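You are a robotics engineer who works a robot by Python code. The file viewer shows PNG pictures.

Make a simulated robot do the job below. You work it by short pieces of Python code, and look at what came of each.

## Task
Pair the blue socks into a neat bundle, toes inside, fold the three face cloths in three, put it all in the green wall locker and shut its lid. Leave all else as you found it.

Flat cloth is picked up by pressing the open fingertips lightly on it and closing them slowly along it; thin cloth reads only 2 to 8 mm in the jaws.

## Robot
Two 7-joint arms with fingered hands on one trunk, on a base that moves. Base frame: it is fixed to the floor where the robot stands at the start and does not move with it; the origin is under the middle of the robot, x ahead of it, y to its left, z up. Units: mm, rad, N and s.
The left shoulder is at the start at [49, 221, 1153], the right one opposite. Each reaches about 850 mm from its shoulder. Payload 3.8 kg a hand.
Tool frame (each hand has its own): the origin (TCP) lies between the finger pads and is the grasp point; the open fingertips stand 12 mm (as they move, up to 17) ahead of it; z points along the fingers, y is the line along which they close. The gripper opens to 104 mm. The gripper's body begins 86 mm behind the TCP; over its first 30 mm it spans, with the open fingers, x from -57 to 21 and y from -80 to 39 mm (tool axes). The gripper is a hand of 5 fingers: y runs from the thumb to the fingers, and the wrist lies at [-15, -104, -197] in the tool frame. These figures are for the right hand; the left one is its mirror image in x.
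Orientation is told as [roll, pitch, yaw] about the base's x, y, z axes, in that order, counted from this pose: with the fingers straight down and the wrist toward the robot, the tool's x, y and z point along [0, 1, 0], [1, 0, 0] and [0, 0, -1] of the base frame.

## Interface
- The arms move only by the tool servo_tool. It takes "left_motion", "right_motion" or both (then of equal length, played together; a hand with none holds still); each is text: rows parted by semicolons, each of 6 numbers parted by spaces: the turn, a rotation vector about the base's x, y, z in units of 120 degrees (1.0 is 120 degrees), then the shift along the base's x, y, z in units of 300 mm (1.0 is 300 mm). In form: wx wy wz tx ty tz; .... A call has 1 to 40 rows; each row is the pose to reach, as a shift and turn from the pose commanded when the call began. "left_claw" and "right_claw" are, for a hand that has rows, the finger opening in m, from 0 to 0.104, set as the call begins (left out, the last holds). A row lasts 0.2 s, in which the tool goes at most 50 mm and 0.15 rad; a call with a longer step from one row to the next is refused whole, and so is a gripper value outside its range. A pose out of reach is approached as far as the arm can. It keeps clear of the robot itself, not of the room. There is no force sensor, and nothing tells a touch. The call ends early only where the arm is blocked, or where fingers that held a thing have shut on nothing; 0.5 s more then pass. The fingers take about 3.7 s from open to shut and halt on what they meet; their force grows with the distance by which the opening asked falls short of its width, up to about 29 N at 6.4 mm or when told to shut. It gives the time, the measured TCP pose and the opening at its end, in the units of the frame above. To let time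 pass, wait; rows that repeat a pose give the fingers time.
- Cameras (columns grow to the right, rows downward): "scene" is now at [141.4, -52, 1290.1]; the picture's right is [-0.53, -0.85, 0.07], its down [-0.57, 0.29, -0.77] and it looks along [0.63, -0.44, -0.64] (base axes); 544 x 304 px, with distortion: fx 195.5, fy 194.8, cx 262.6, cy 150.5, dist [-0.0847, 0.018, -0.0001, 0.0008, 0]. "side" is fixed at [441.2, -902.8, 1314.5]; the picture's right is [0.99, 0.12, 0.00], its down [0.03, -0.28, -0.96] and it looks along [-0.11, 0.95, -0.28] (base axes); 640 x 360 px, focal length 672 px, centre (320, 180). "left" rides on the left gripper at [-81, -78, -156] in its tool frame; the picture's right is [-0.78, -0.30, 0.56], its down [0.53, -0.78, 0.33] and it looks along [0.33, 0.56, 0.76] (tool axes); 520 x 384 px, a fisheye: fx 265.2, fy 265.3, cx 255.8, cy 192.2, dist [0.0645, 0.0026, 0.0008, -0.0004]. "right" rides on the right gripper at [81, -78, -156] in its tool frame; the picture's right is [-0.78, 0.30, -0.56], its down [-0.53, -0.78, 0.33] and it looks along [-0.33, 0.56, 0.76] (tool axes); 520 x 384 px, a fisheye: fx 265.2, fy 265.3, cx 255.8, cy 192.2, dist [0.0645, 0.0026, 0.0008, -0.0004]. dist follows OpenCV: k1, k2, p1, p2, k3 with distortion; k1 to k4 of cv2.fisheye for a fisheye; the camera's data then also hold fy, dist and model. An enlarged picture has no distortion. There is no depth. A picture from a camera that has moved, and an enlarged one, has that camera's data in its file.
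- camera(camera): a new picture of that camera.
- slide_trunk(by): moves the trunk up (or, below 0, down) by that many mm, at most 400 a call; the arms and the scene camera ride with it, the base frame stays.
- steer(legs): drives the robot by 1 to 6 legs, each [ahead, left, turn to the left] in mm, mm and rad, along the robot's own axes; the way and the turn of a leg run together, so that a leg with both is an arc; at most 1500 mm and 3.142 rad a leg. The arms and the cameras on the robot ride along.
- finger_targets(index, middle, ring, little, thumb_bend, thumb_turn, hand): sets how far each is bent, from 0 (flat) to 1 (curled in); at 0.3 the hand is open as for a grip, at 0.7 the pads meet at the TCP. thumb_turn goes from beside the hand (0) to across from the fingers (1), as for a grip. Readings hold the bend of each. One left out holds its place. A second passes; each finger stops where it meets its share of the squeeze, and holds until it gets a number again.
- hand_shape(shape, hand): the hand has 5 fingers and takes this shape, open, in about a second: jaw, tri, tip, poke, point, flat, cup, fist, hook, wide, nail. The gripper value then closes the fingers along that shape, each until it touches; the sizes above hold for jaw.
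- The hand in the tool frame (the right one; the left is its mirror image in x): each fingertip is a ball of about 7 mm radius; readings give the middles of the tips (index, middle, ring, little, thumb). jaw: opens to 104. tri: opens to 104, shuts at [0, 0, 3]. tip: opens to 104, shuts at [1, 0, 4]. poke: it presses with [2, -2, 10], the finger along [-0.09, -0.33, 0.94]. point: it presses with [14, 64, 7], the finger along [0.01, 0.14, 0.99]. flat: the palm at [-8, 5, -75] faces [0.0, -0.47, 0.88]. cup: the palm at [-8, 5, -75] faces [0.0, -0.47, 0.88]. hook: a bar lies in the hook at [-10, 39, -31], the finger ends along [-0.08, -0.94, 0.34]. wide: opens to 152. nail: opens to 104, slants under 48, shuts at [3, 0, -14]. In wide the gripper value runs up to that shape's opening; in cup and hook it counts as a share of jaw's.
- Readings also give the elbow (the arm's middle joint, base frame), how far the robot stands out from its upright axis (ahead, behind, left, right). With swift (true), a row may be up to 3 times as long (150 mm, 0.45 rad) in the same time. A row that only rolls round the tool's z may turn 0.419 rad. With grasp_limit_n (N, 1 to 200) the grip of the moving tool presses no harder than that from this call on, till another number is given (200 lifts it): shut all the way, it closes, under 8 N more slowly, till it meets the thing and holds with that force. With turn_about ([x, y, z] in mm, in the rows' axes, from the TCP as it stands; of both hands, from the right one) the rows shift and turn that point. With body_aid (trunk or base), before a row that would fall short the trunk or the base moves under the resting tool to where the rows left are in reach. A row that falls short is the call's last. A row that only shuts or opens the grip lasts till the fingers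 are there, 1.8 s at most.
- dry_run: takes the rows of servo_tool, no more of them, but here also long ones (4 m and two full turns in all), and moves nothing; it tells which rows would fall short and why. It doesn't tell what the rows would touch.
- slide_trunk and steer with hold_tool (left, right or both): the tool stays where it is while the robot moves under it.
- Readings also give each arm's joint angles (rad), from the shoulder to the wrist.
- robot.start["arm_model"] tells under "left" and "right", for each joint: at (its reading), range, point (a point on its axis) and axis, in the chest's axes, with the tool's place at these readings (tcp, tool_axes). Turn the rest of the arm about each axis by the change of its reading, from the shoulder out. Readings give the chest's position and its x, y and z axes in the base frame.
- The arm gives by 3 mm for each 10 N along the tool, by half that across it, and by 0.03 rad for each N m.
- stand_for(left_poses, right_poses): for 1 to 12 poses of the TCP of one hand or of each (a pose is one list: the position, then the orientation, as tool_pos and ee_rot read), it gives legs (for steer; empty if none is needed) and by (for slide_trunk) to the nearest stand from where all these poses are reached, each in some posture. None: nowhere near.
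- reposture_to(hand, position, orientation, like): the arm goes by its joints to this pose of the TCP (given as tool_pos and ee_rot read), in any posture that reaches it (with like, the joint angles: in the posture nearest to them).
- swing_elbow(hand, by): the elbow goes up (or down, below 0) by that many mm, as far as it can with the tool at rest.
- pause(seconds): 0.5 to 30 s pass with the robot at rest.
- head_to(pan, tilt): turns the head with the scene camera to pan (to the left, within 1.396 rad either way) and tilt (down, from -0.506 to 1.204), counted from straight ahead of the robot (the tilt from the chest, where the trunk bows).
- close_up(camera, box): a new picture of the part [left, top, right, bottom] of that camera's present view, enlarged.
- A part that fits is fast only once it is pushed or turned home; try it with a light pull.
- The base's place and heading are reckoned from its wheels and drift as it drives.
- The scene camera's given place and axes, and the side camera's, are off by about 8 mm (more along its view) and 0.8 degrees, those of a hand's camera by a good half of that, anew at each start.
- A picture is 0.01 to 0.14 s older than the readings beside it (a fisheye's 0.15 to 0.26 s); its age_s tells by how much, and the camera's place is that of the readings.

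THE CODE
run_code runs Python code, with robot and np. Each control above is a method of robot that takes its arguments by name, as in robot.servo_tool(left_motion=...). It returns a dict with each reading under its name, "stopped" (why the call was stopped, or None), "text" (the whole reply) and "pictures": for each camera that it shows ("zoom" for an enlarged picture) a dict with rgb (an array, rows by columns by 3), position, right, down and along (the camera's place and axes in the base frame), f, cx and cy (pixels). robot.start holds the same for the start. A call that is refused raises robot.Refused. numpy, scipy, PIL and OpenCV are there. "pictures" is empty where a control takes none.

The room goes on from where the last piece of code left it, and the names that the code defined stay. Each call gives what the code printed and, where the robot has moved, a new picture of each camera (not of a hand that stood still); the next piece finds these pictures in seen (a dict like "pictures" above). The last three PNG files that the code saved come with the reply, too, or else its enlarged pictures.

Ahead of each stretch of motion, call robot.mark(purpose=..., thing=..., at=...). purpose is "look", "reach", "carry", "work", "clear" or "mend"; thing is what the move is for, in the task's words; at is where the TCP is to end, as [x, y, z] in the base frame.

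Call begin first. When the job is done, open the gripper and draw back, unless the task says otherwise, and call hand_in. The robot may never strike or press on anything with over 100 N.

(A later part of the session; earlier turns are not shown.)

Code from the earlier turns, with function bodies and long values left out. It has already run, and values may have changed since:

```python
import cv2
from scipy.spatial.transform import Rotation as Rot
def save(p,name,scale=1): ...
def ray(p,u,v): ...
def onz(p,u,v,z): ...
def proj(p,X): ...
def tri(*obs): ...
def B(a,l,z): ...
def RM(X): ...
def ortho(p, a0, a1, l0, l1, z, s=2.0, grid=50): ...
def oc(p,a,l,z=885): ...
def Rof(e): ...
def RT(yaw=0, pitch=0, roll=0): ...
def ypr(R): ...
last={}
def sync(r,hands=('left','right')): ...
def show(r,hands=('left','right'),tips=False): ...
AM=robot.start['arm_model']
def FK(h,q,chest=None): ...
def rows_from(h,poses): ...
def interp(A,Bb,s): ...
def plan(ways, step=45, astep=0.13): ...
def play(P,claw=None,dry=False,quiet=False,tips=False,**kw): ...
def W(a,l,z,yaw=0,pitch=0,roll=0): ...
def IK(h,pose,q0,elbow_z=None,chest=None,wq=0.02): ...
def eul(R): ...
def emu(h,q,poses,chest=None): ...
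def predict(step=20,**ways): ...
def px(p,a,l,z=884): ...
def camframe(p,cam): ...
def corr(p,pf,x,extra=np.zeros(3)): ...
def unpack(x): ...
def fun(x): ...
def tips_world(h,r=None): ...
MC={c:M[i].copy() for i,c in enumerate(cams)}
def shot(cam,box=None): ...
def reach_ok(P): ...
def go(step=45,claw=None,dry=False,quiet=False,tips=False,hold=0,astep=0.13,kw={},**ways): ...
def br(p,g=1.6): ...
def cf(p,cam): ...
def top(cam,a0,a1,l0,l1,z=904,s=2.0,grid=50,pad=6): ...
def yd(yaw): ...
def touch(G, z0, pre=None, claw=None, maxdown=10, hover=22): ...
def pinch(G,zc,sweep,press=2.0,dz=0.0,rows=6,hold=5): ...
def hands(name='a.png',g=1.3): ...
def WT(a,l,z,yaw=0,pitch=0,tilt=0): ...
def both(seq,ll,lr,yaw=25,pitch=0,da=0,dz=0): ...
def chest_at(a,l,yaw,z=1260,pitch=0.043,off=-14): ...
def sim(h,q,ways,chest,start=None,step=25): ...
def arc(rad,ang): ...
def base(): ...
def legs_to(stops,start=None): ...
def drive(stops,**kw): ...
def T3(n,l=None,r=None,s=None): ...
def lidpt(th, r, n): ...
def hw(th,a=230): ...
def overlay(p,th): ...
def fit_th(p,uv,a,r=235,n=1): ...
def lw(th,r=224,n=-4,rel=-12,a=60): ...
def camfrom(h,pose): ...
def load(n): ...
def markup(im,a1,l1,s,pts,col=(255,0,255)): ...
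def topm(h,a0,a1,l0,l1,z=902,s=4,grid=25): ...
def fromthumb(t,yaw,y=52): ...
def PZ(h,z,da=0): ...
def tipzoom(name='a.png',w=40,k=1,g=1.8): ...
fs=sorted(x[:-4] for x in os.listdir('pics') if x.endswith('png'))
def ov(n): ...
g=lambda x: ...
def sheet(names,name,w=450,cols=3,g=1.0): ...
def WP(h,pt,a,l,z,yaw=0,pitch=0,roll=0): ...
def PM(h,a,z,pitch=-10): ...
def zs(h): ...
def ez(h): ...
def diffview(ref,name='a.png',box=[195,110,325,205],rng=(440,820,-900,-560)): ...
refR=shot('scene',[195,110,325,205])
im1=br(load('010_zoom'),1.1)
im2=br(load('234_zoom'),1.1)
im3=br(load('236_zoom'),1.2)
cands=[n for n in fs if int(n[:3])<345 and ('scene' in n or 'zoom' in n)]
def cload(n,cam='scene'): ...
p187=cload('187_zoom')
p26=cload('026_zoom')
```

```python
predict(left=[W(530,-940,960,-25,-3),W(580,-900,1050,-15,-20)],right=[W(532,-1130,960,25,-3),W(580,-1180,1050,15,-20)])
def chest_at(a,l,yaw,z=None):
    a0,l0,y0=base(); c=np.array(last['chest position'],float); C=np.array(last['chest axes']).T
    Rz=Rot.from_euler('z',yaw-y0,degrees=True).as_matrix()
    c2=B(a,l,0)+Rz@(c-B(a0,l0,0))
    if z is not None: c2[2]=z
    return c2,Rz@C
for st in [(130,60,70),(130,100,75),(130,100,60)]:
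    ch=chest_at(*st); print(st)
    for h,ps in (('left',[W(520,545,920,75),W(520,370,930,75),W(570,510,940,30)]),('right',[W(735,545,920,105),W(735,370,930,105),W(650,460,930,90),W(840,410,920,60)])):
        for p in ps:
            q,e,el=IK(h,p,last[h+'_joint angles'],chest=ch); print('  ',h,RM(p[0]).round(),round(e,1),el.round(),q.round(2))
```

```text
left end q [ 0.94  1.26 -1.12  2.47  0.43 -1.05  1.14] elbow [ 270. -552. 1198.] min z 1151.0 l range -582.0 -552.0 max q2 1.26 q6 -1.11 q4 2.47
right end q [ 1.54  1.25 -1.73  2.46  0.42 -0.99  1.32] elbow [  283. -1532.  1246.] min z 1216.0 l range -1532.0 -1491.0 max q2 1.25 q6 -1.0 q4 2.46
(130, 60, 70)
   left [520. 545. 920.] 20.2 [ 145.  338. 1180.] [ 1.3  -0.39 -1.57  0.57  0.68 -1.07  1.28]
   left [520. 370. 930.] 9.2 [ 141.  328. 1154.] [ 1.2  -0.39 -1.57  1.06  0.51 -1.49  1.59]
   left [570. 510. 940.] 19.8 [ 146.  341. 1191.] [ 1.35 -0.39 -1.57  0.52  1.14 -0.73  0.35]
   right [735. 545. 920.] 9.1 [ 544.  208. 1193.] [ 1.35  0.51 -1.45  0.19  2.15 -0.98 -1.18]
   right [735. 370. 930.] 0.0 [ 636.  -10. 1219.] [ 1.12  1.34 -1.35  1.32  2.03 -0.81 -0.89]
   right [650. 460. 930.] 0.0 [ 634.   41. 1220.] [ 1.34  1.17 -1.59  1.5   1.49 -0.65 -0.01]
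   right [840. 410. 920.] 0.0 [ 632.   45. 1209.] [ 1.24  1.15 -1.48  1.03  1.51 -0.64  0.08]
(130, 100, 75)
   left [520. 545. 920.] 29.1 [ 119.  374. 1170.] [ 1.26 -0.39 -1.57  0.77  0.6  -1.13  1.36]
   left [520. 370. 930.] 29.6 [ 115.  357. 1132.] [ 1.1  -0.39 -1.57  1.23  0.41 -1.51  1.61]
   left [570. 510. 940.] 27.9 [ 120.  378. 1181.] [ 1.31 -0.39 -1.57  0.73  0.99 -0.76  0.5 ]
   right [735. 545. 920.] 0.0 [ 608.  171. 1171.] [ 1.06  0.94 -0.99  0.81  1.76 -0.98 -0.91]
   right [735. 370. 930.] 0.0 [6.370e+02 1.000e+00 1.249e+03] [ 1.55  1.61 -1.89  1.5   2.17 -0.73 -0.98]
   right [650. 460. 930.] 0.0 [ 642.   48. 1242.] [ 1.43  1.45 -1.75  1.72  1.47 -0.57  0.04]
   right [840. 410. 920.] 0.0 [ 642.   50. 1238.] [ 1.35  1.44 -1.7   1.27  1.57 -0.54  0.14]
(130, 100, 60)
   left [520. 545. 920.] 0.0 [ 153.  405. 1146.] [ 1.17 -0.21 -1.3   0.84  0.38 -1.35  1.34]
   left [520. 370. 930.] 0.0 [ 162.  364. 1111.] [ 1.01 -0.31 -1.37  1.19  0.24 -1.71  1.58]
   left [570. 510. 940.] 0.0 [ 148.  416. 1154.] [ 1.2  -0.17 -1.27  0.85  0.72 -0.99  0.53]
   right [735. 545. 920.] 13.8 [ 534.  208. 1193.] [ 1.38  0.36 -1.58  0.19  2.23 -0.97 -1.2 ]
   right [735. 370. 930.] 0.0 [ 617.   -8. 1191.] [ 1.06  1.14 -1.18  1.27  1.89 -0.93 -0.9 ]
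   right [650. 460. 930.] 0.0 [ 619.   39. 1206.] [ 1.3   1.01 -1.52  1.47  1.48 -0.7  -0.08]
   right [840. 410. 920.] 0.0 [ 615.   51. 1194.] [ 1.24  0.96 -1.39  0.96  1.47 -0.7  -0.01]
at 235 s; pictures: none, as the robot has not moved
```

```python
def uvec(deg): return np.array([np.cos(np.radians(deg)),np.sin(np.radians(deg))])
def armpts(h,q,ch):
    p,R,pts=FK(h,q,ch); P=[RM(x) for x in pts]; return np.array([P[1],P[3],P[5],RM(p)])
def clearance(h,q,ch):
    S,E,Wr,T=armpts(h,q,ch); best=1e9
    for A_,B_,rad in ((S,E,50),(E,Wr,45),(Wr,Wr+(T-Wr)*0.55,48)):
        for t in np.linspace(0,1,9):
            x=A_+(B_-A_)*t
            def dbox(lo,hi): return np.linalg.norm(np.maximum(0,np.maximum(np.array(lo)-x,x-np.array(hi))))
            d=min(685-x[1],1075-x[0],dbox([-2,626,985],[440,640,1232]),dbox([-2,401,885],[440,685,996]))
            best=min(best,d-rad)
    return best
QL=np.array([0.9,0.5,-1.3,1.6,0.5,-1.2,1.1]); QR=np.array([1.2,0.7,-1.6,1.6,0.8,-1.0,0.8])
def evalcfg(st,psi,c,cz=1260,off=15,pitch=0,verbose=False):
    ch=chest_at(*st,z=cz); f=uvec(psi); g=uvec(psi+90); c=np.array(c,float); res=[]
    for h,s in (('left',1),('right',-1)):
        for d in (-88,80):
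            x=c+f*d+g*s*105
            q,e,el=IK(h,W(x[0],x[1],925,psi-s*off,pitch),QL if h=='left' else QR,chest=ch)
            res.append((e,clearance(h,q,ch),q[3],q[1],abs(q[5])))
            if verbose: print(h,x.round(),round(e,1),round(res[-1][1]),el.round(),q.round(2))
    r=np.array(res); return r[:,0].max().round(1),r[:,1].min().round(),r[:,2].min().round(2),r[:,3].min().round(2),r[:,4].max().round(2)
for psi,c in ((90,(630,440)),(75,(640,450)),(60,(650,468)),(15,(700,465)),(0,(700,455))):
    for st in ([(150,60,55),(150,120,55),(150,160,55),(150,140,45)] if psi>40 else [(190,60,10),(170,60,25),(170,120,20),(200,130,0)]):
        print(psi,c,st,evalcfg(st,psi,c,1220))
```

```text
90 (630, 440) (150, 60, 55) (np.float64(18.5), np.float64(21.0), np.float64(0.19), np.float64(-0.13), np.float64(1.82))
90 (630, 440) (150, 120, 55) (np.float64(0.0), np.float64(21.0), np.float64(0.64), np.float64(-0.23), np.float64(1.91))
90 (630, 440) (150, 160, 55) (np.float64(0.0), np.float64(20.0), np.float64(0.93), np.float64(-0.31), np.float64(1.96))
90 (630, 440) (150, 140, 45) (np.float64(5.7), np.float64(21.0), np.float64(0.19), np.float64(-0.08), np.float64(2.0))
75 (640, 450) (150, 60, 55) (np.float64(5.3), np.float64(20.0), np.float64(0.19), np.float64(-0.04), np.float64(1.63))
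75 (640, 450) (150, 120, 55) (np.float64(0.0), np.float64(20.0), np.float64(0.85), np.float64(-0.03), np.float64(1.73))
75 (640, 450) (150, 160, 55) (np.float64(0.0), np.float64(18.0), np.float64(1.07), np.float64(-0.1), np.float64(1.79))
75 (640, 450) (150, 140, 45) (np.float64(0.0), np.float64(14.0), np.float64(0.54), np.float64(0.11), np.float64(1.84))
60 (650, 468) (150, 60, 55) (np.float64(6.8), np.float64(-7.0), np.float64(0.19), np.float64(-0.32), np.float64(1.37))
60 (650, 468) (150, 120, 55) (np.float64(0.0), np.float64(-7.0), np.float64(0.69), np.float64(-0.15), np.float64(1.48))
60 (650, 468) (150, 160, 55) (np.float64(0.0), np.float64(-7.0), np.float64(0.88), np.float64(-0.12), np.float64(1.55))
60 (650, 468) (150, 140, 45) (np.float64(0.0), np.float64(-7.0), np.float64(0.77), np.float64(0.17), np.float64(1.59))
15 (700, 465) (190, 60, 10) (np.float64(43.8), np.float64(3.0), np.float64(0.38), np.float64(-0.39), np.float64(1.21))
15 (700, 465) (170, 60, 25) (np.float64(20.9), np.float64(25.0), np.float64(0.19), np.float64(-0.28), np.float64(1.28))
15 (700, 465) (170, 120, 20) (np.float64(0.0), np.float64(-35.0), np.float64(0.5), np.float64(-0.11), np.float64(1.28))
15 (700, 465) (200, 130, 0) (np.float64(31.7), np.float64(-43.0), np.float64(0.51), np.float64(-0.39), np.float64(1.21))
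0 (700, 455) (190, 60, 10) (np.float64(18.9), np.float64(-12.0), np.float64(0.44), np.float64(-0.39), np.float64(1.42))
0 (700, 455) (170, 60, 25) (np.float64(43.2), np.float64(1.0), np.float64(0.19), np.float64(-0.03), np.float64(1.5))
0 (700, 455) (170, 120, 20) (np.float64(10.2), np.float64(-21.0), np.float64(0.19), np.float64(0.1), np.float64(1.51))
0 (700, 455) (200, 130, 0) (np.float64(6.7), np.float64(-39.0), np.float64(0.58), np.float64(-0.39), np.float64(1.43))
at 235 s; pictures: none, as the robot has not moved
```

```python
wl=[W(524,-949,945,-25,-2),W(595,-1005,1040,-22,-5)]; wr=[W(527,-1126,945,25,-2),W(595,-1250,1040,15,-5)]
predict(left=wl,right=wr)
robot.mark(purpose='clear',thing='red cloth (not a face cloth)',at=list(B(595,-1125,1040)))
r=go(step=[25,40],claw=60,left=wl,right=wr)
chk=diffview(refR,'c.png',rng=(440,820,-1210,-870))
robot.mark(purpose='reach',thing='purple face cloth',at=list(B(500,430,1040)))
r=drive([(148,-330,0),(135,-180,15),(130,-30,35),(138,110,52)])
r=robot.head_to(pan=-0.25,tilt=0.85); last.update(r)
save(br(shot('scene'),1.0),'a.png',2)
```

```text
left end q [ 1.12  0.76 -1.17  2.17  0.72 -1.35  0.93] elbow [ 380. -642. 1160.] min z 1149.0 l range -642.0 -584.0 max q2 1.05 q6 -1.35 q4 2.36
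right end q [ 1.67  1.32 -1.74  2.26  0.97 -0.94  0.87] elbow [  263. -1540.  1260.] min z 1216.0 l range -1540.0 -1490.0 max q2 1.32 q6 -1.01 q4 2.33
t 237.5 stopped None
  left [  594.6 -1007.1  1040.1] ypr [-21.9  -4.9   0.2] err [-0.4 -2.1  0.1] w 59.9 elbow [ 384. -645. 1159.] q [ 1.12  0.75 -1.17  2.17  0.71 -1.37  0.94]
  right [  594.7 -1251.8  1040.2] ypr [14.9 -5.2  0.2] err [-0.3 -1.8  0.2] w 58.5 elbow [  260. -1541.  1256.] q [ 1.62  1.34 -1.68  2.26  0.97 -0.94  0.86]
t 245.7 stopped None
  left [ 370.6  486.3 1040.1] ypr [31.4 -4.9  0. ] err [0. 0. 0.] w 59.9 elbow [ -47.  532. 1159.] q [ 1.12  0.75 -1.17  2.17  0.71 -1.36  0.94]
  right [ 567.3  340.2 1040.1] ypr [68.3 -5.   0.1] err [0. 0. 0.] w 58.5 elbow [ 600. -101. 1256.] q [ 1.62  1.33 -1.68  2.26  0.97 -0.94  0.86]
base [129.8 107.7  52.9] [520.0, 390.0, 470.0, 560.0]
at 247 s; pictures: scene, right, left, side, c.png, a.png
```

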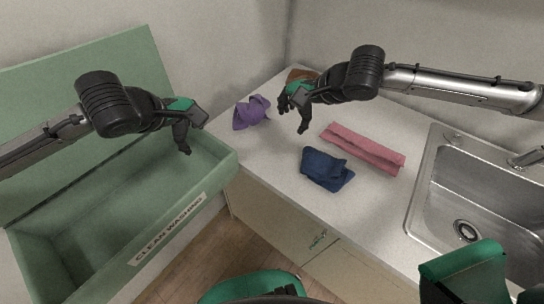

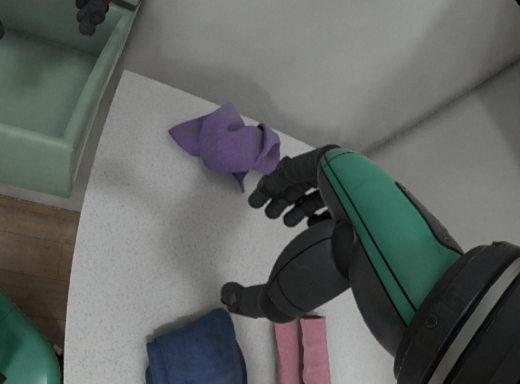

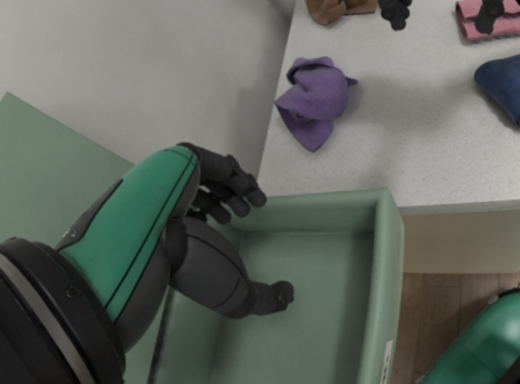

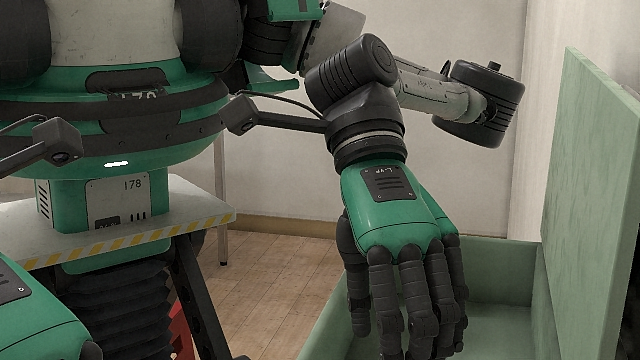

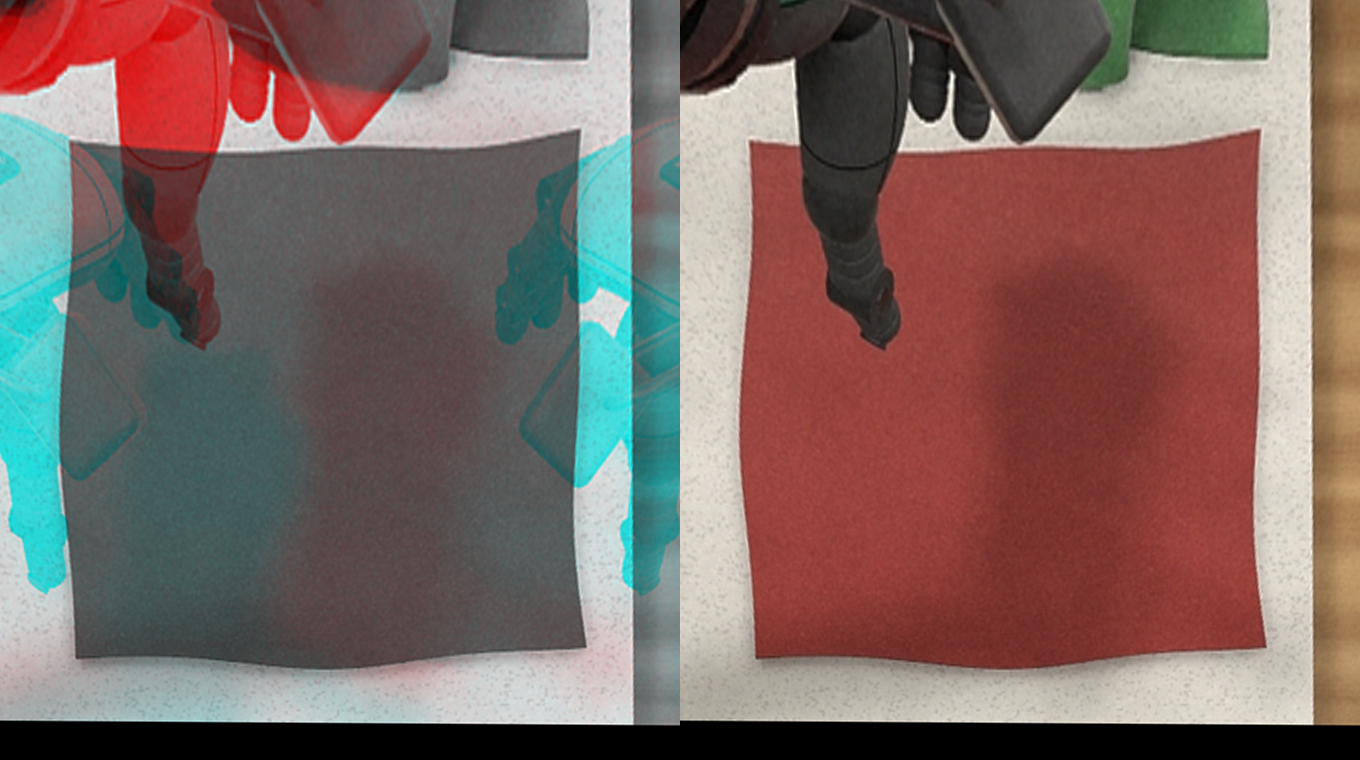

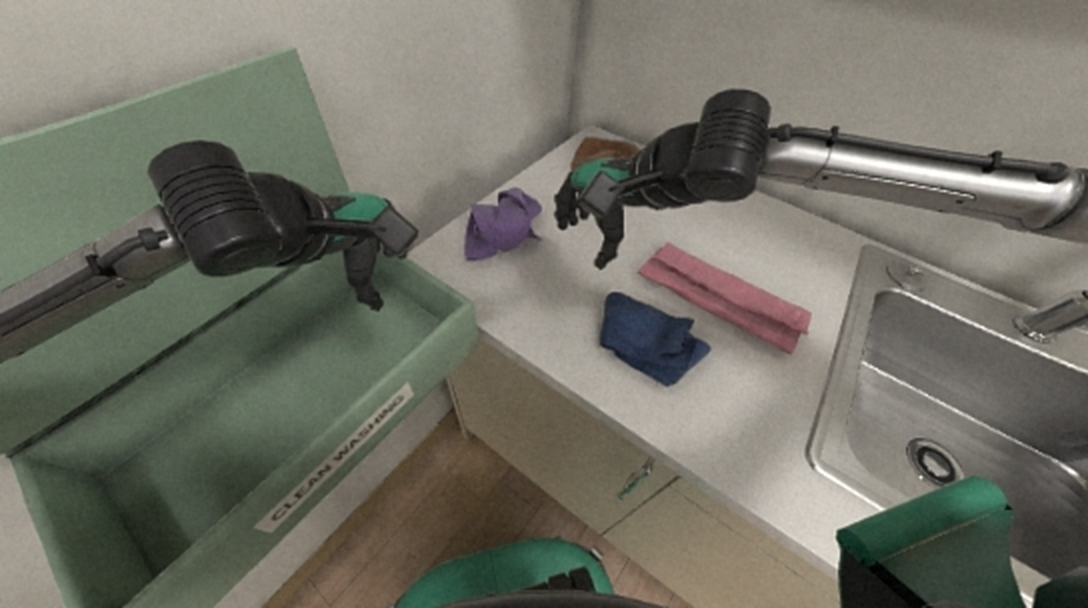

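```python
def look_at(cam,X,rad,g=1.3):
    f=robot.camera(camera=cam)['pictures'][cam]; X=np.array(X,float)
    uv=proj(f,X[None])[0]; d=np.linalg.norm(X-f['position']); w=max(10,int(f['f']*rad/d)); H_,W_=f['rgb'].shape[:2]
    if cam=='scene': ww=int(w*1.0)
    else: ww=w
    box=[int(max(0,uv[0]-ww)),int(max(0,uv[1]-w)),int(min(W_,uv[0]+ww)),int(min(H_,uv[1]+w))]
    p=robot.close_up(camera=cam,box=box)['pictures']['zoom']
    q=corr(p,f,MC[cam]) if cam in MC else p
    return q
def up(p,k,g=1.4):
    im=br(p,g); return cv2.resize(im,None,fx=k,fy=k,interpolation=cv2.INTER_CUBIC)
Xp=B(635,540,925)
VL=look_at('left',Xp,125); VR=look_at('right',Xp,130); VS=look_at('scene',Xp,135)
print(VL['rgb'].shape,VR['rgb'].shape,VS['rgb'].shape)
save(np.hstack([up(VL,1.3),up(VR,1.3)]),'a.png')
save(up(VS,2.6),'b.png')
save(np.hstack([top('scene',400,1090,-60,700,903,0.9),top('right',400,1090,-60,700,903,0.9)]),'c.png')
```

```text
(520, 520, 3) (520, 520, 3) (307, 544, 3)
at 247 s; pictures: a.png, b.png, c.png
```

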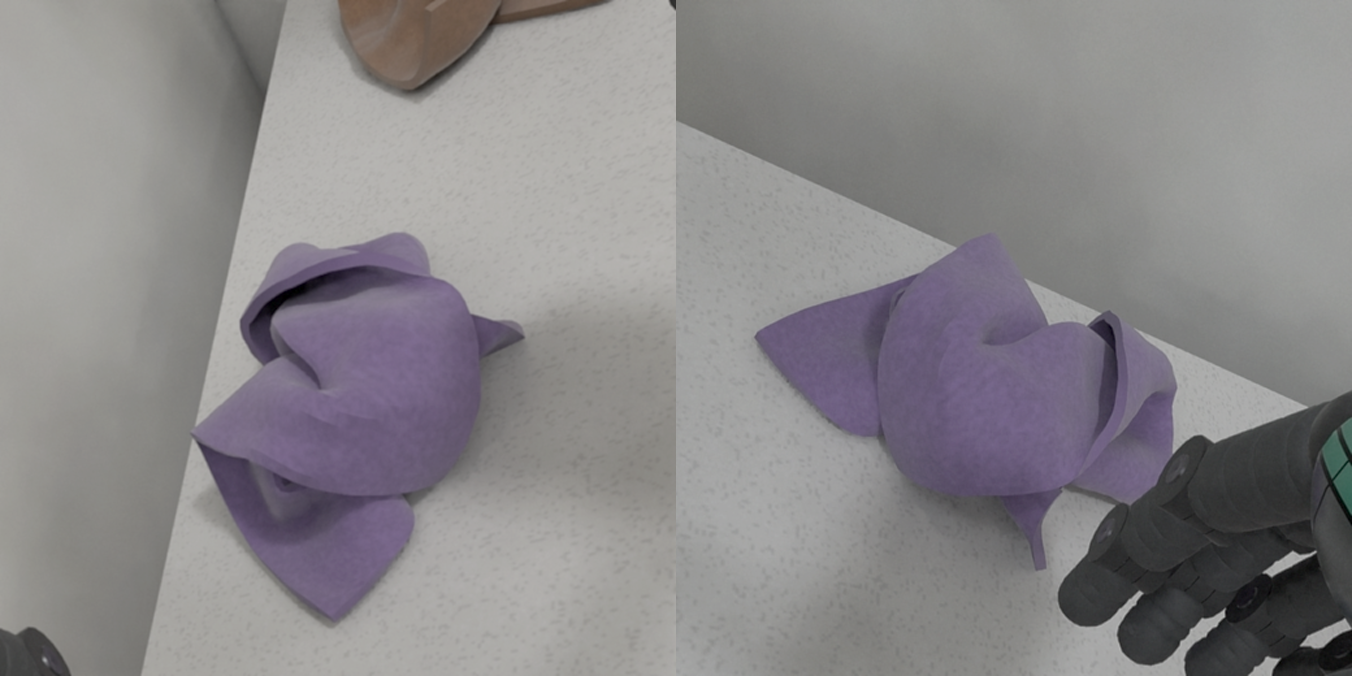

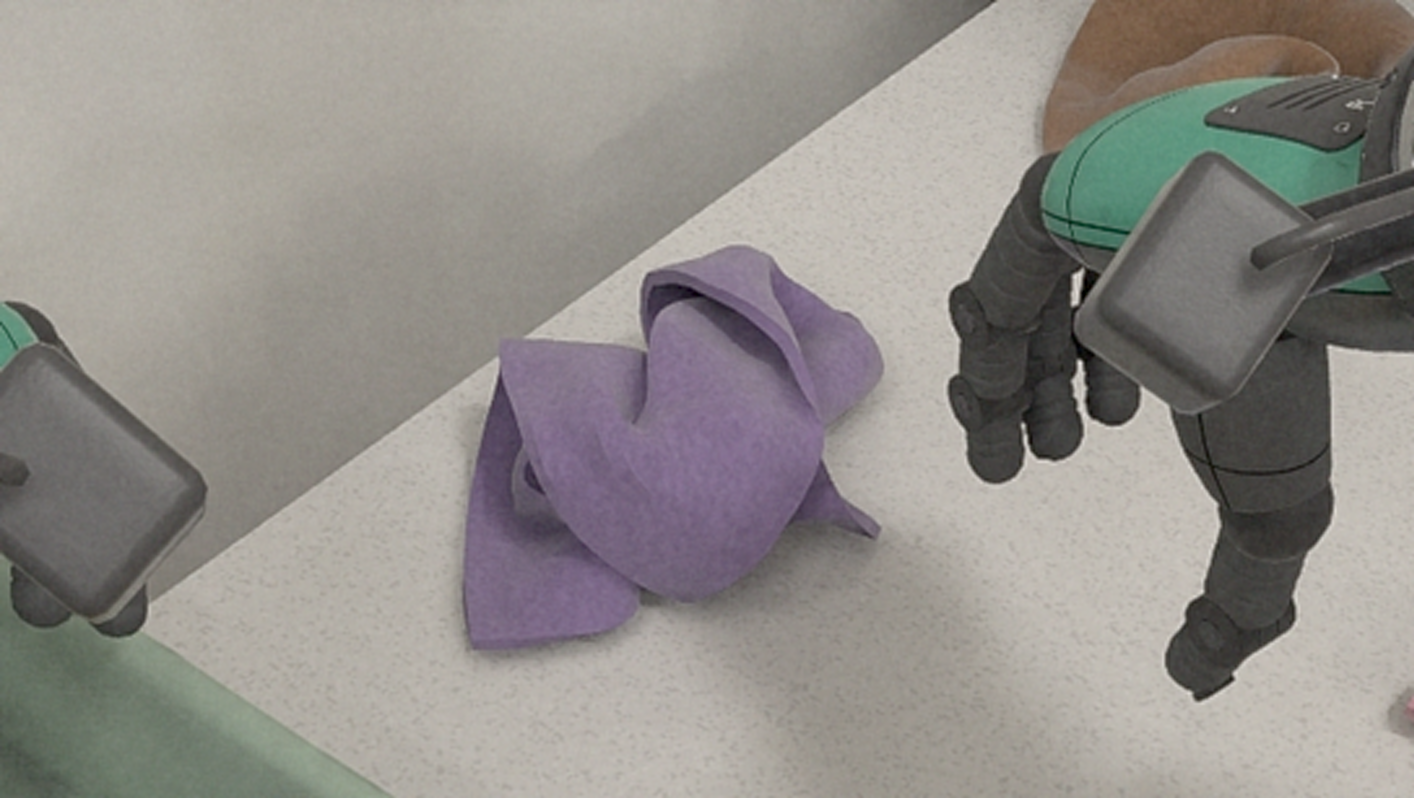

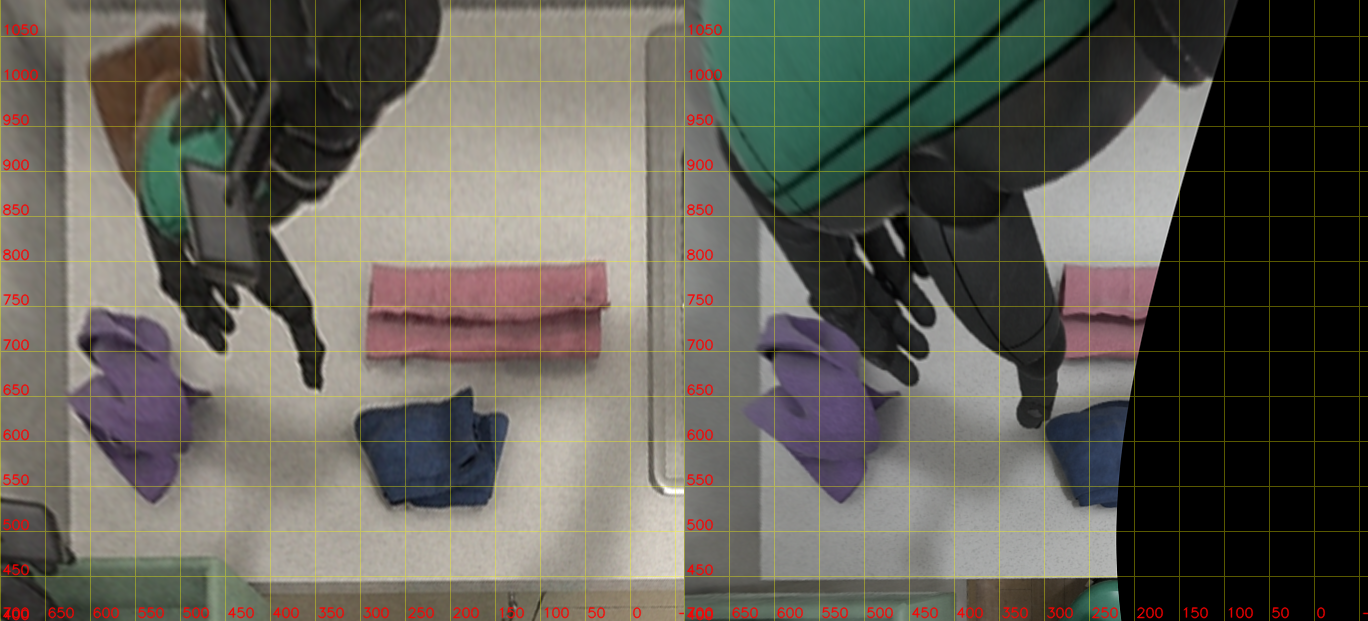

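```python
def T3(l=None,r=None,s=None,kl=1.3,ks=2.6,off=676):
    obs=[]
    if l: obs.append((VL,l[0]/kl,l[1]/kl))
    if r: obs.append((VR,(r[0]-off)/kl,r[1]/kl))
    if s: obs.append((VS,s[0]/ks,s[1]/ks))
    X,e=tri(*obs); return RM(X).round(1),e
print('C4',T3((524,336),(1040,569),(879,532)),T3((524,336),(1040,569)))
print('C1',T3((336,616),(757,335),(473,641)),T3((336,616),(757,335)))
print('P',T3((193,435),(992,234),(502,341)),T3((193,435),(992,234)))
print('C4 root top',T3((473,315),(1060,490),(822,460)))
print('C4 root bottom',T3((482,357),(1002,498),(792,523)))
print('loop',T3((243,320),(1110,314),(645,280)))
s=4
save(np.hstack([ortho(VR,500,760,430,640,905,3.2,25),ortho(VL,500,760,430,640,905,3.2,25)]),'a.png')
```

```text
C4 (array([655.6, 462.7, 899.3]), [1.9, 1.4, 2.6]) (array([658.1, 462.8, 896. ]), [0.9, 0.9])
C1 (array([531.3, 525.4, 905.5]), [1.7, 1.3, 2.9]) (array([531.8, 523.9, 905.3]), [0.2, 0.2])
P (array([608.2, 582.3, 945.5]), [1.5, 0.5, 1.9]) (array([607.8, 580.8, 945.8]), [0.5, 0.5])
C4 root top (array([637.4, 472.9, 936.4]), [5.3, 3.8, 3.2])
C4 root bottom (array([617.5, 468.4, 929.4]), [2.1, 2.5, 3.1])
loop (array([665.4, 568.3, 945.4]), [2.0, 1.9, 3.8])
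at 247 s; pictures: a.png
```

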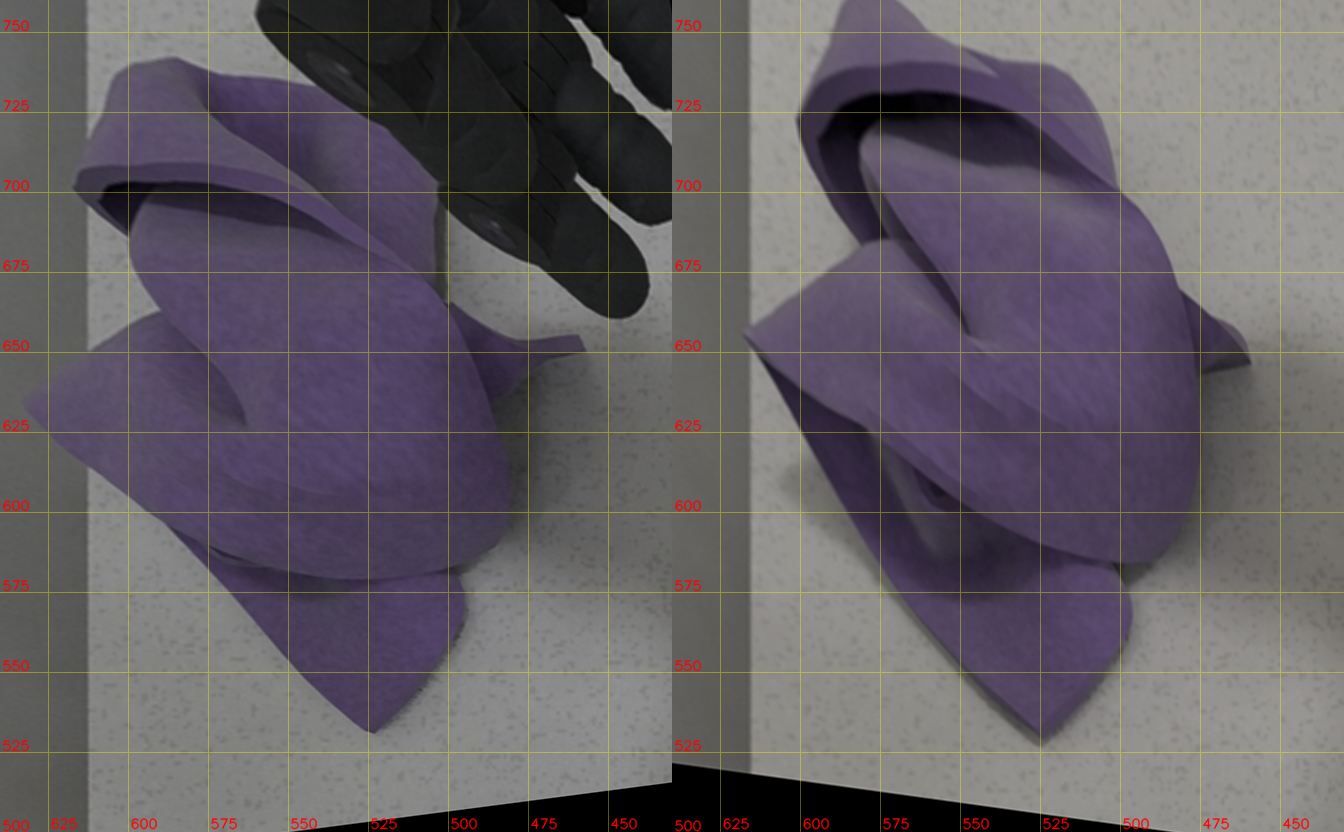

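```python
cl=fromthumb((521,522),15,21)
G={'left':(cl[0],cl[1],15,-1.5)}
pre={'left':[W(500,518,1035,20,-3),W(cl[0]-5,cl[1]-1,985,15,-1.5)]}
predict(left=pre['left']+[W(cl[0],cl[1],920,15,-1.5)])
robot.mark(purpose='reach',thing='purple face cloth',at=list(B(cl[0],cl[1],921)))
r=go(step=[45,35,25],claw=28,left=pre['left']+[W(cl[0]-1,cl[1],942,15,-1.5)],tips=True)
save(np.hstack([topm('left',490,640,460,610,905,4.4),cv2.resize(br(shot('left',[170,130,390,350]),1.3),(660,660))]),'a.png')
save(up(look_at('right',B(550,525,925),80),1.3),'b.png')
```

```text
left end q [ 1.15  0.2  -1.29  1.18  0.88 -0.91  0.33] elbow [ 104.  485. 1135.] min z 1135.0 l range 485.0 533.0 max q2 0.7 q6 -1.34 q4 2.09
t 248.7 stopped None
  left [541.1 526.8 942.3] ypr [15.1 -1.7 -0.1] err [ 0.8 -0.6  0.3] w 26.3 elbow [ 102.  490. 1141.] q [ 1.17  0.22 -1.27  1.22  0.89 -0.95  0.34]
    tips [[-6.4, 21.6, 4.1], [10.7, 21.0, 4.3], [27.2, 21.9, -0.8], [43.5, 22.9, -11.9], [0.5, -22.3, 2.8]] [0.59, 0.59, 0.59, 0.59, 0.6, 1.0]
at 249 s; pictures: scene, left, side, a.png, b.png
```

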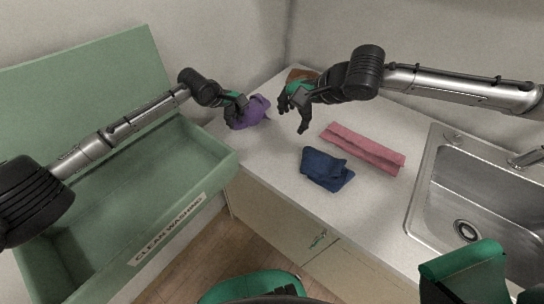

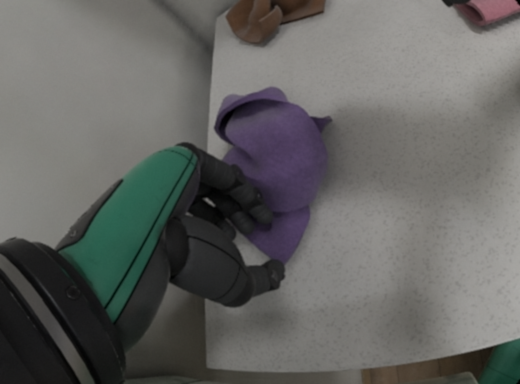

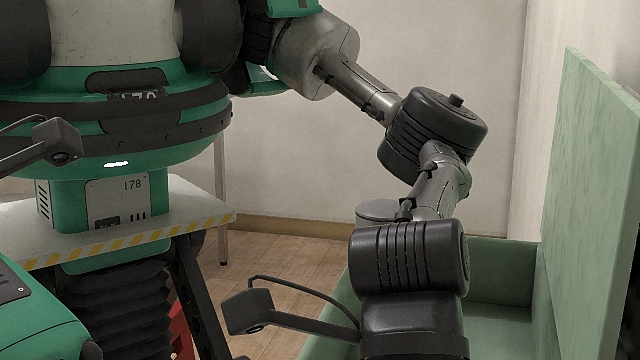

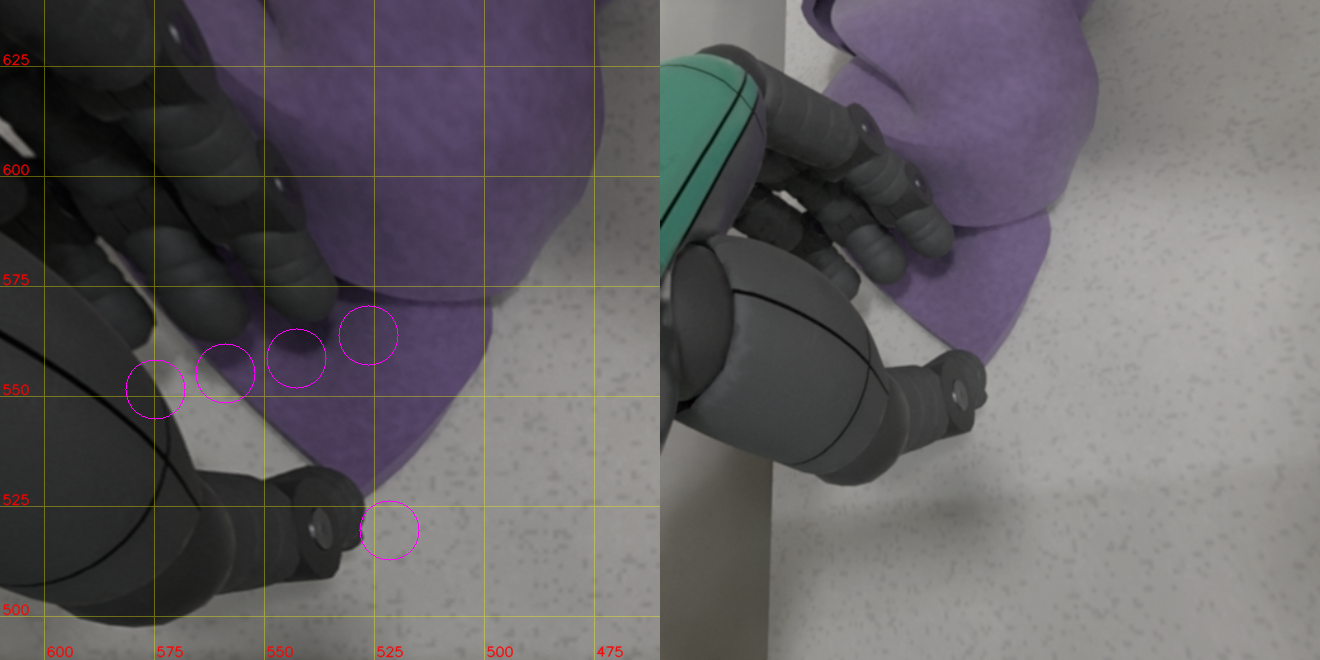

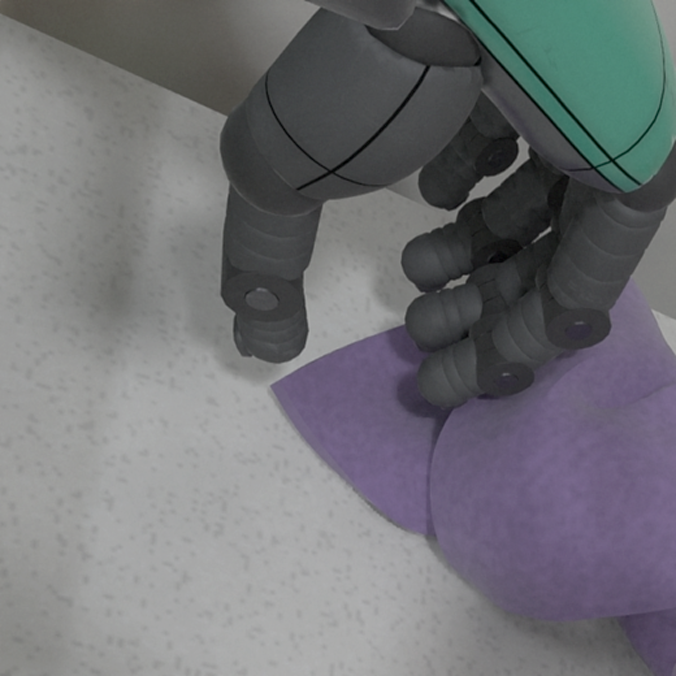

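```python
G={'left':(cl[0]-3.5,cl[1]+2,15,-1.5)}
zc=touch(G,{'left':921.5},hover=12)
robot.mark(purpose='work',thing='purple face cloth',at=list(B(546,531,919)))
r=pinch(G,zc,9,press=2.0,rows=5,hold=4)
save(np.hstack([up(look_at('left',B(550,525,915),70),1.3),up(look_at('right',B(550,525,925),70),1.3)]),'a.png')
```

```text
t 249.9 stopped None
  left [538.2 528.5 922. ] ypr [15.2 -2.  -0.1] err [ 0.4 -0.9  2.5] w 26.6 elbow [ 100.  487. 1133.] q [ 1.14  0.22 -1.27  1.2   0.87 -0.91  0.33]
    tips [[-6.1, 19.8, 4.1], [10.7, 21.0, 4.3], [27.2, 21.9, -0.8], [43.5, 22.9, -11.9], [0.5, -22.3, 2.8]] [0.6, 0.6, 0.59, 0.59, 0.6, 1.0]
t 252.0 stopped None
  left [547.2 530.6 922.4] ypr [15.1 -1.8 -0.1] err [ 0.7 -1.1  2.4] w 0.0 elbow [ 110.  482. 1135.] q [ 1.15  0.18 -1.27  1.14  0.88 -0.9   0.3 ]
    tips [[-4.3, 1.6, 3.8], [10.4, 0.7, 4.0], [28.2, -0.4, 1.1], [41.9, 2.4, -11.6], [1.7, -2.0, 3.2]] [0.7, 0.71, 0.72, 0.72, 0.7, 1.0]
at 252 s; pictures: scene, left, side, a.png
```

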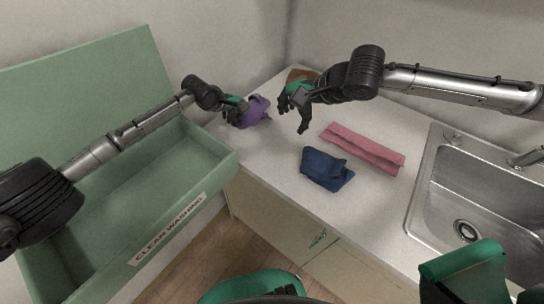

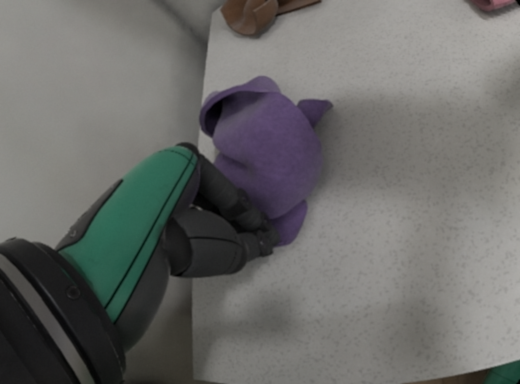

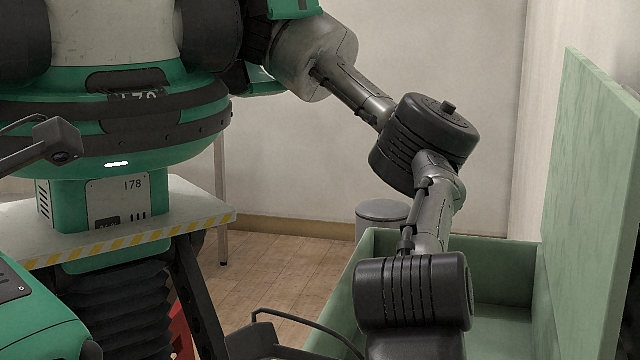

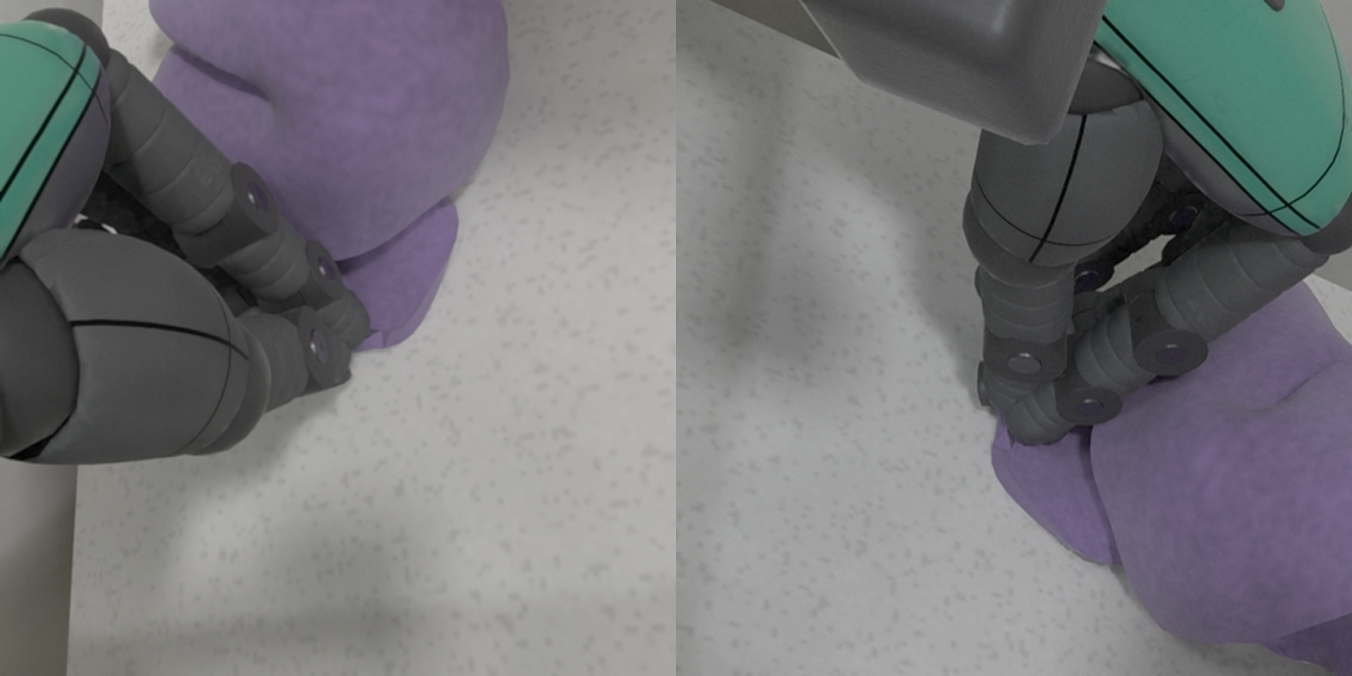

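```python
wl=[W(545,520,950,17,-2),W(545,470,1040,35,-12)]; wr=[W(620,335,1040,75,-5),W(720,335,1040,90,-5)]
predict(left=wl,right=wr)
robot.mark(purpose='work',thing='purple face cloth',at=list(B(545,470,1040)))
r=go(step=[20,30],left=wl,right=wr,tips=True)
Xp=B(610,500,960)
VL=look_at('left',Xp,140); VR=look_at('right',Xp,140); VS=look_at('scene',Xp,160)
save(np.hstack([up(VL,1.3),up(VR,1.3)]),'a.png'); save(up(VS,2.4),'b.png')
```

```text
left end q [ 1.2   0.2  -1.26  1.6   0.46 -1.3   1.  ] elbow [ 108.  491. 1151.] min z 1137.0 l range 484.0 494.0 max q2 0.23 q6 -1.3 q4 1.6
right end q [ 1.6   1.28 -1.64  1.61  1.86 -0.8  -0.45] elbow [ 604.  -87. 1255.] min z 1255.0 l range -114.0 -87.0 max q2 1.38 q6 -0.89 q4 2.21
t 254.2 stopped None
  left [ 545.   469.4 1040.3] ypr [ 35.2 -12.1   0. ] err [-0.  -0.6  0.3] w 0.0 elbow [ 109.  490. 1150.] q [ 1.2   0.2  -1.25  1.6   0.45 -1.31  1.  ]
    tips [[-6.5, 4.5, 5.0], [11.7, 3.9, 4.4], [28.5, 4.2, 1.8], [42.1, 6.4, -12.1], [2.4, -2.3, 2.6]] [0.68, 0.71, 0.71, 0.71, 0.7, 1.0]
  right [ 719.5  334.4 1040.5] ypr [90.  -5.1  0.1] err [-0.5 -0.6  0.5] w 58.5 elbow [ 603.  -88. 1252.] q [ 1.56  1.29 -1.59  1.62  1.85 -0.81 -0.45]
    tips [[5.7, 36.9, 3.9], [-11.2, 36.1, 3.9], [-28.5, 36.5, 0.3], [-43.7, 39.2, -12.5], [0.2, -37.7, 3.5]] [0.47, 0.47, 0.47, 0.47, 0.5, 1.0]
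at 255 s; pictures: scene, right, left, side, a.png, b.png
```

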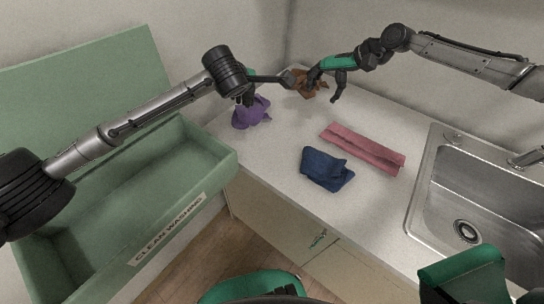

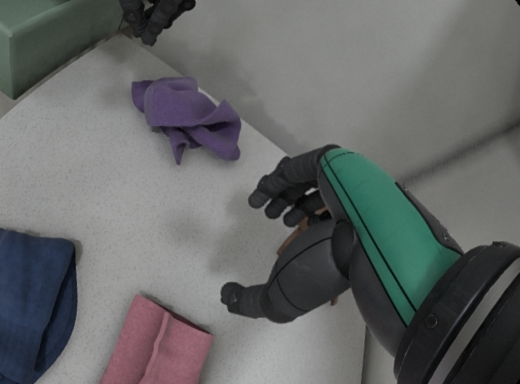

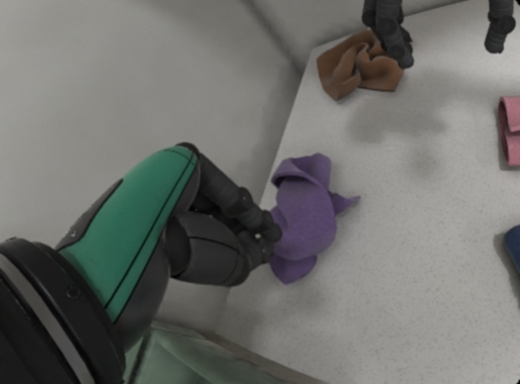

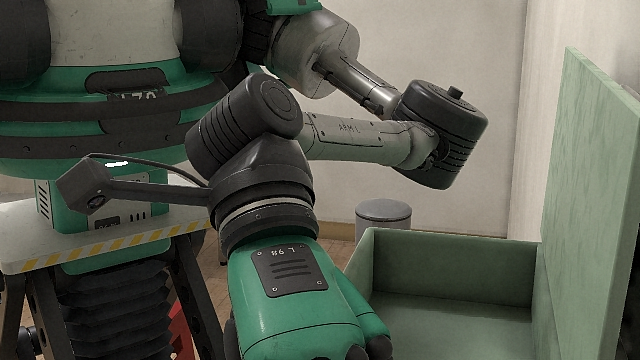

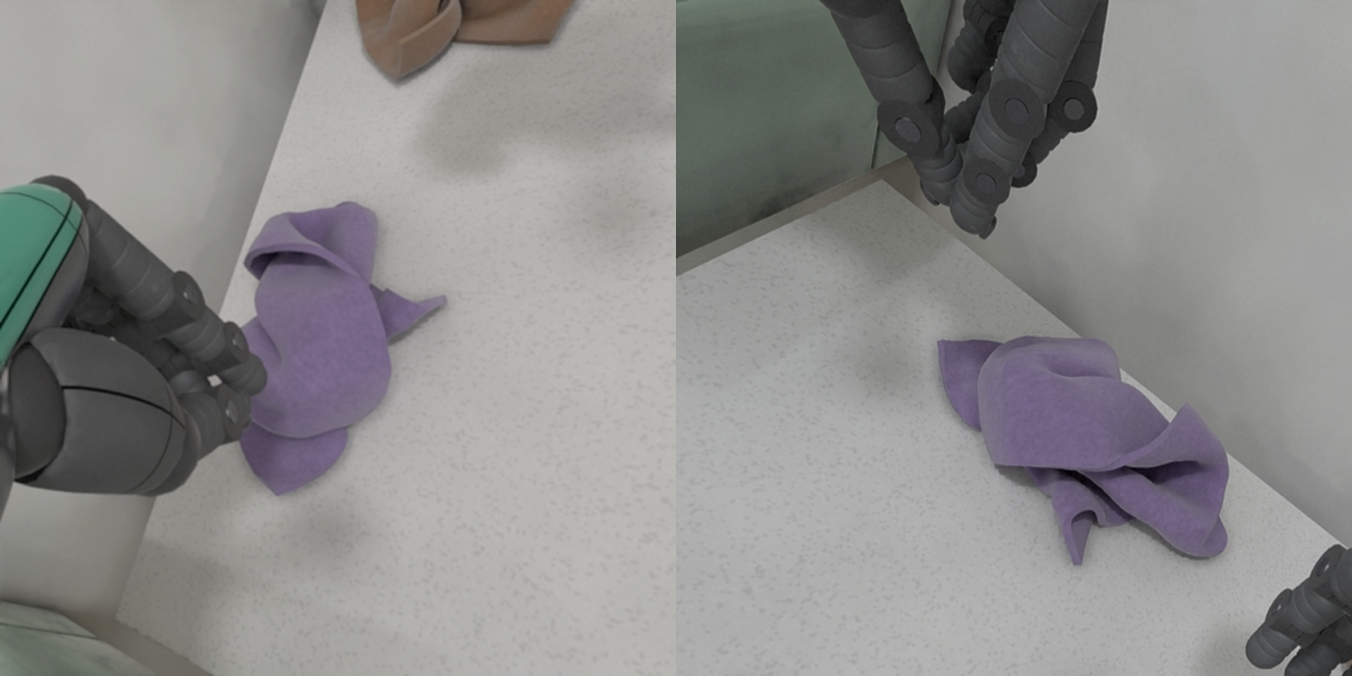

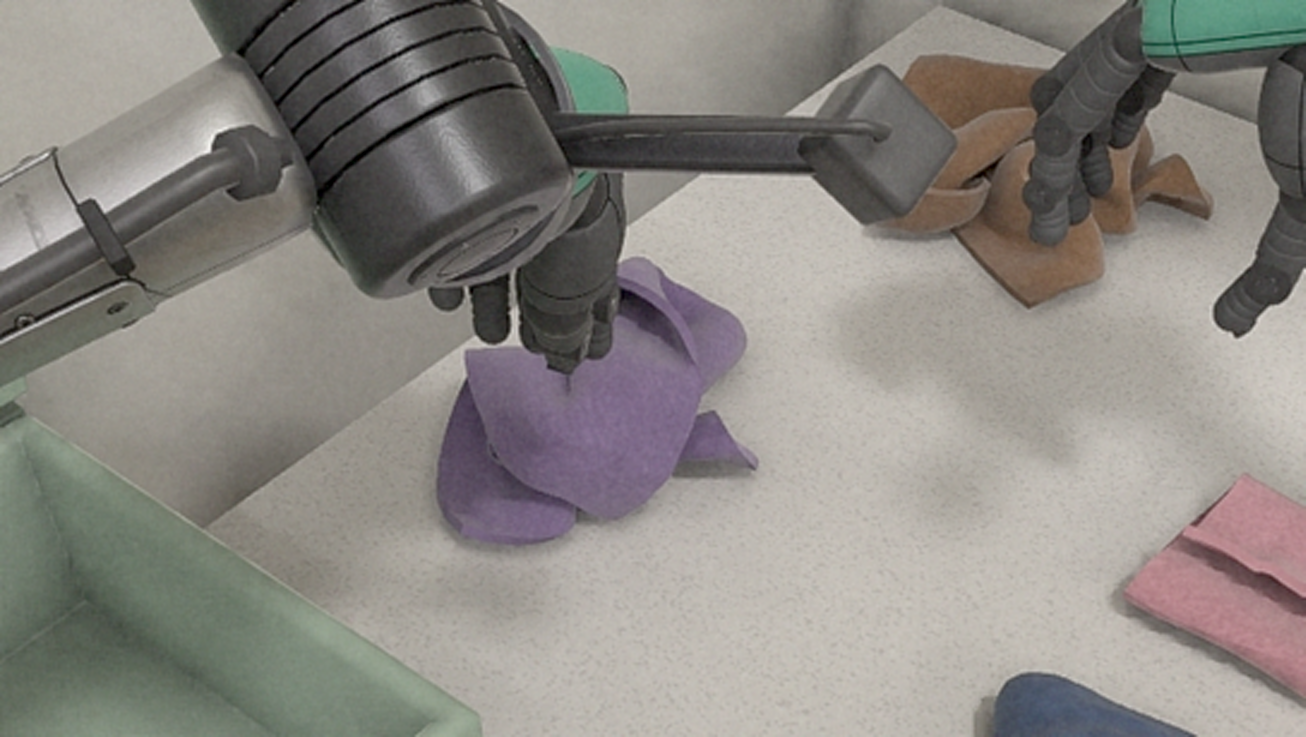

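```python
def T3b(l=None,r=None,s=None): return T3(l,r,s,ks=2.4)
print('C4',T3b((446,299),(1077,562),(756,467)))
print('C1',T3b((277,493),(939,341),(462,535)))
print('C2',T3b(None,(997,465),(610,517)))
print('C4 hump',T3b((387,290),(1100,512),(714,412)))
save(np.hstack([ortho(VR,500,760,420,630,908,3.2,25),ortho(VL,500,760,420,630,908,3.2,25)]),'a.png')
save(np.hstack([up(look_at('right',B(640,485,915),60),1.3),up(look_at('left',B(640,485,915),60),1.3)]),'b.png')
```

```text
C4 (array([655.4, 458.7, 901.6]), [1.5, 1.0, 1.6])
C1 (array([533.8, 525.1, 911. ]), [0.7, 0.7, 0.4])
C2 (array([593.1, 490.9, 895.8]), [2.6, 2.6])
C4 hump (array([650.5, 480.8, 923.5]), [2.5, 2.3, 2.8])
at 255 s; pictures: a.png, b.png
```

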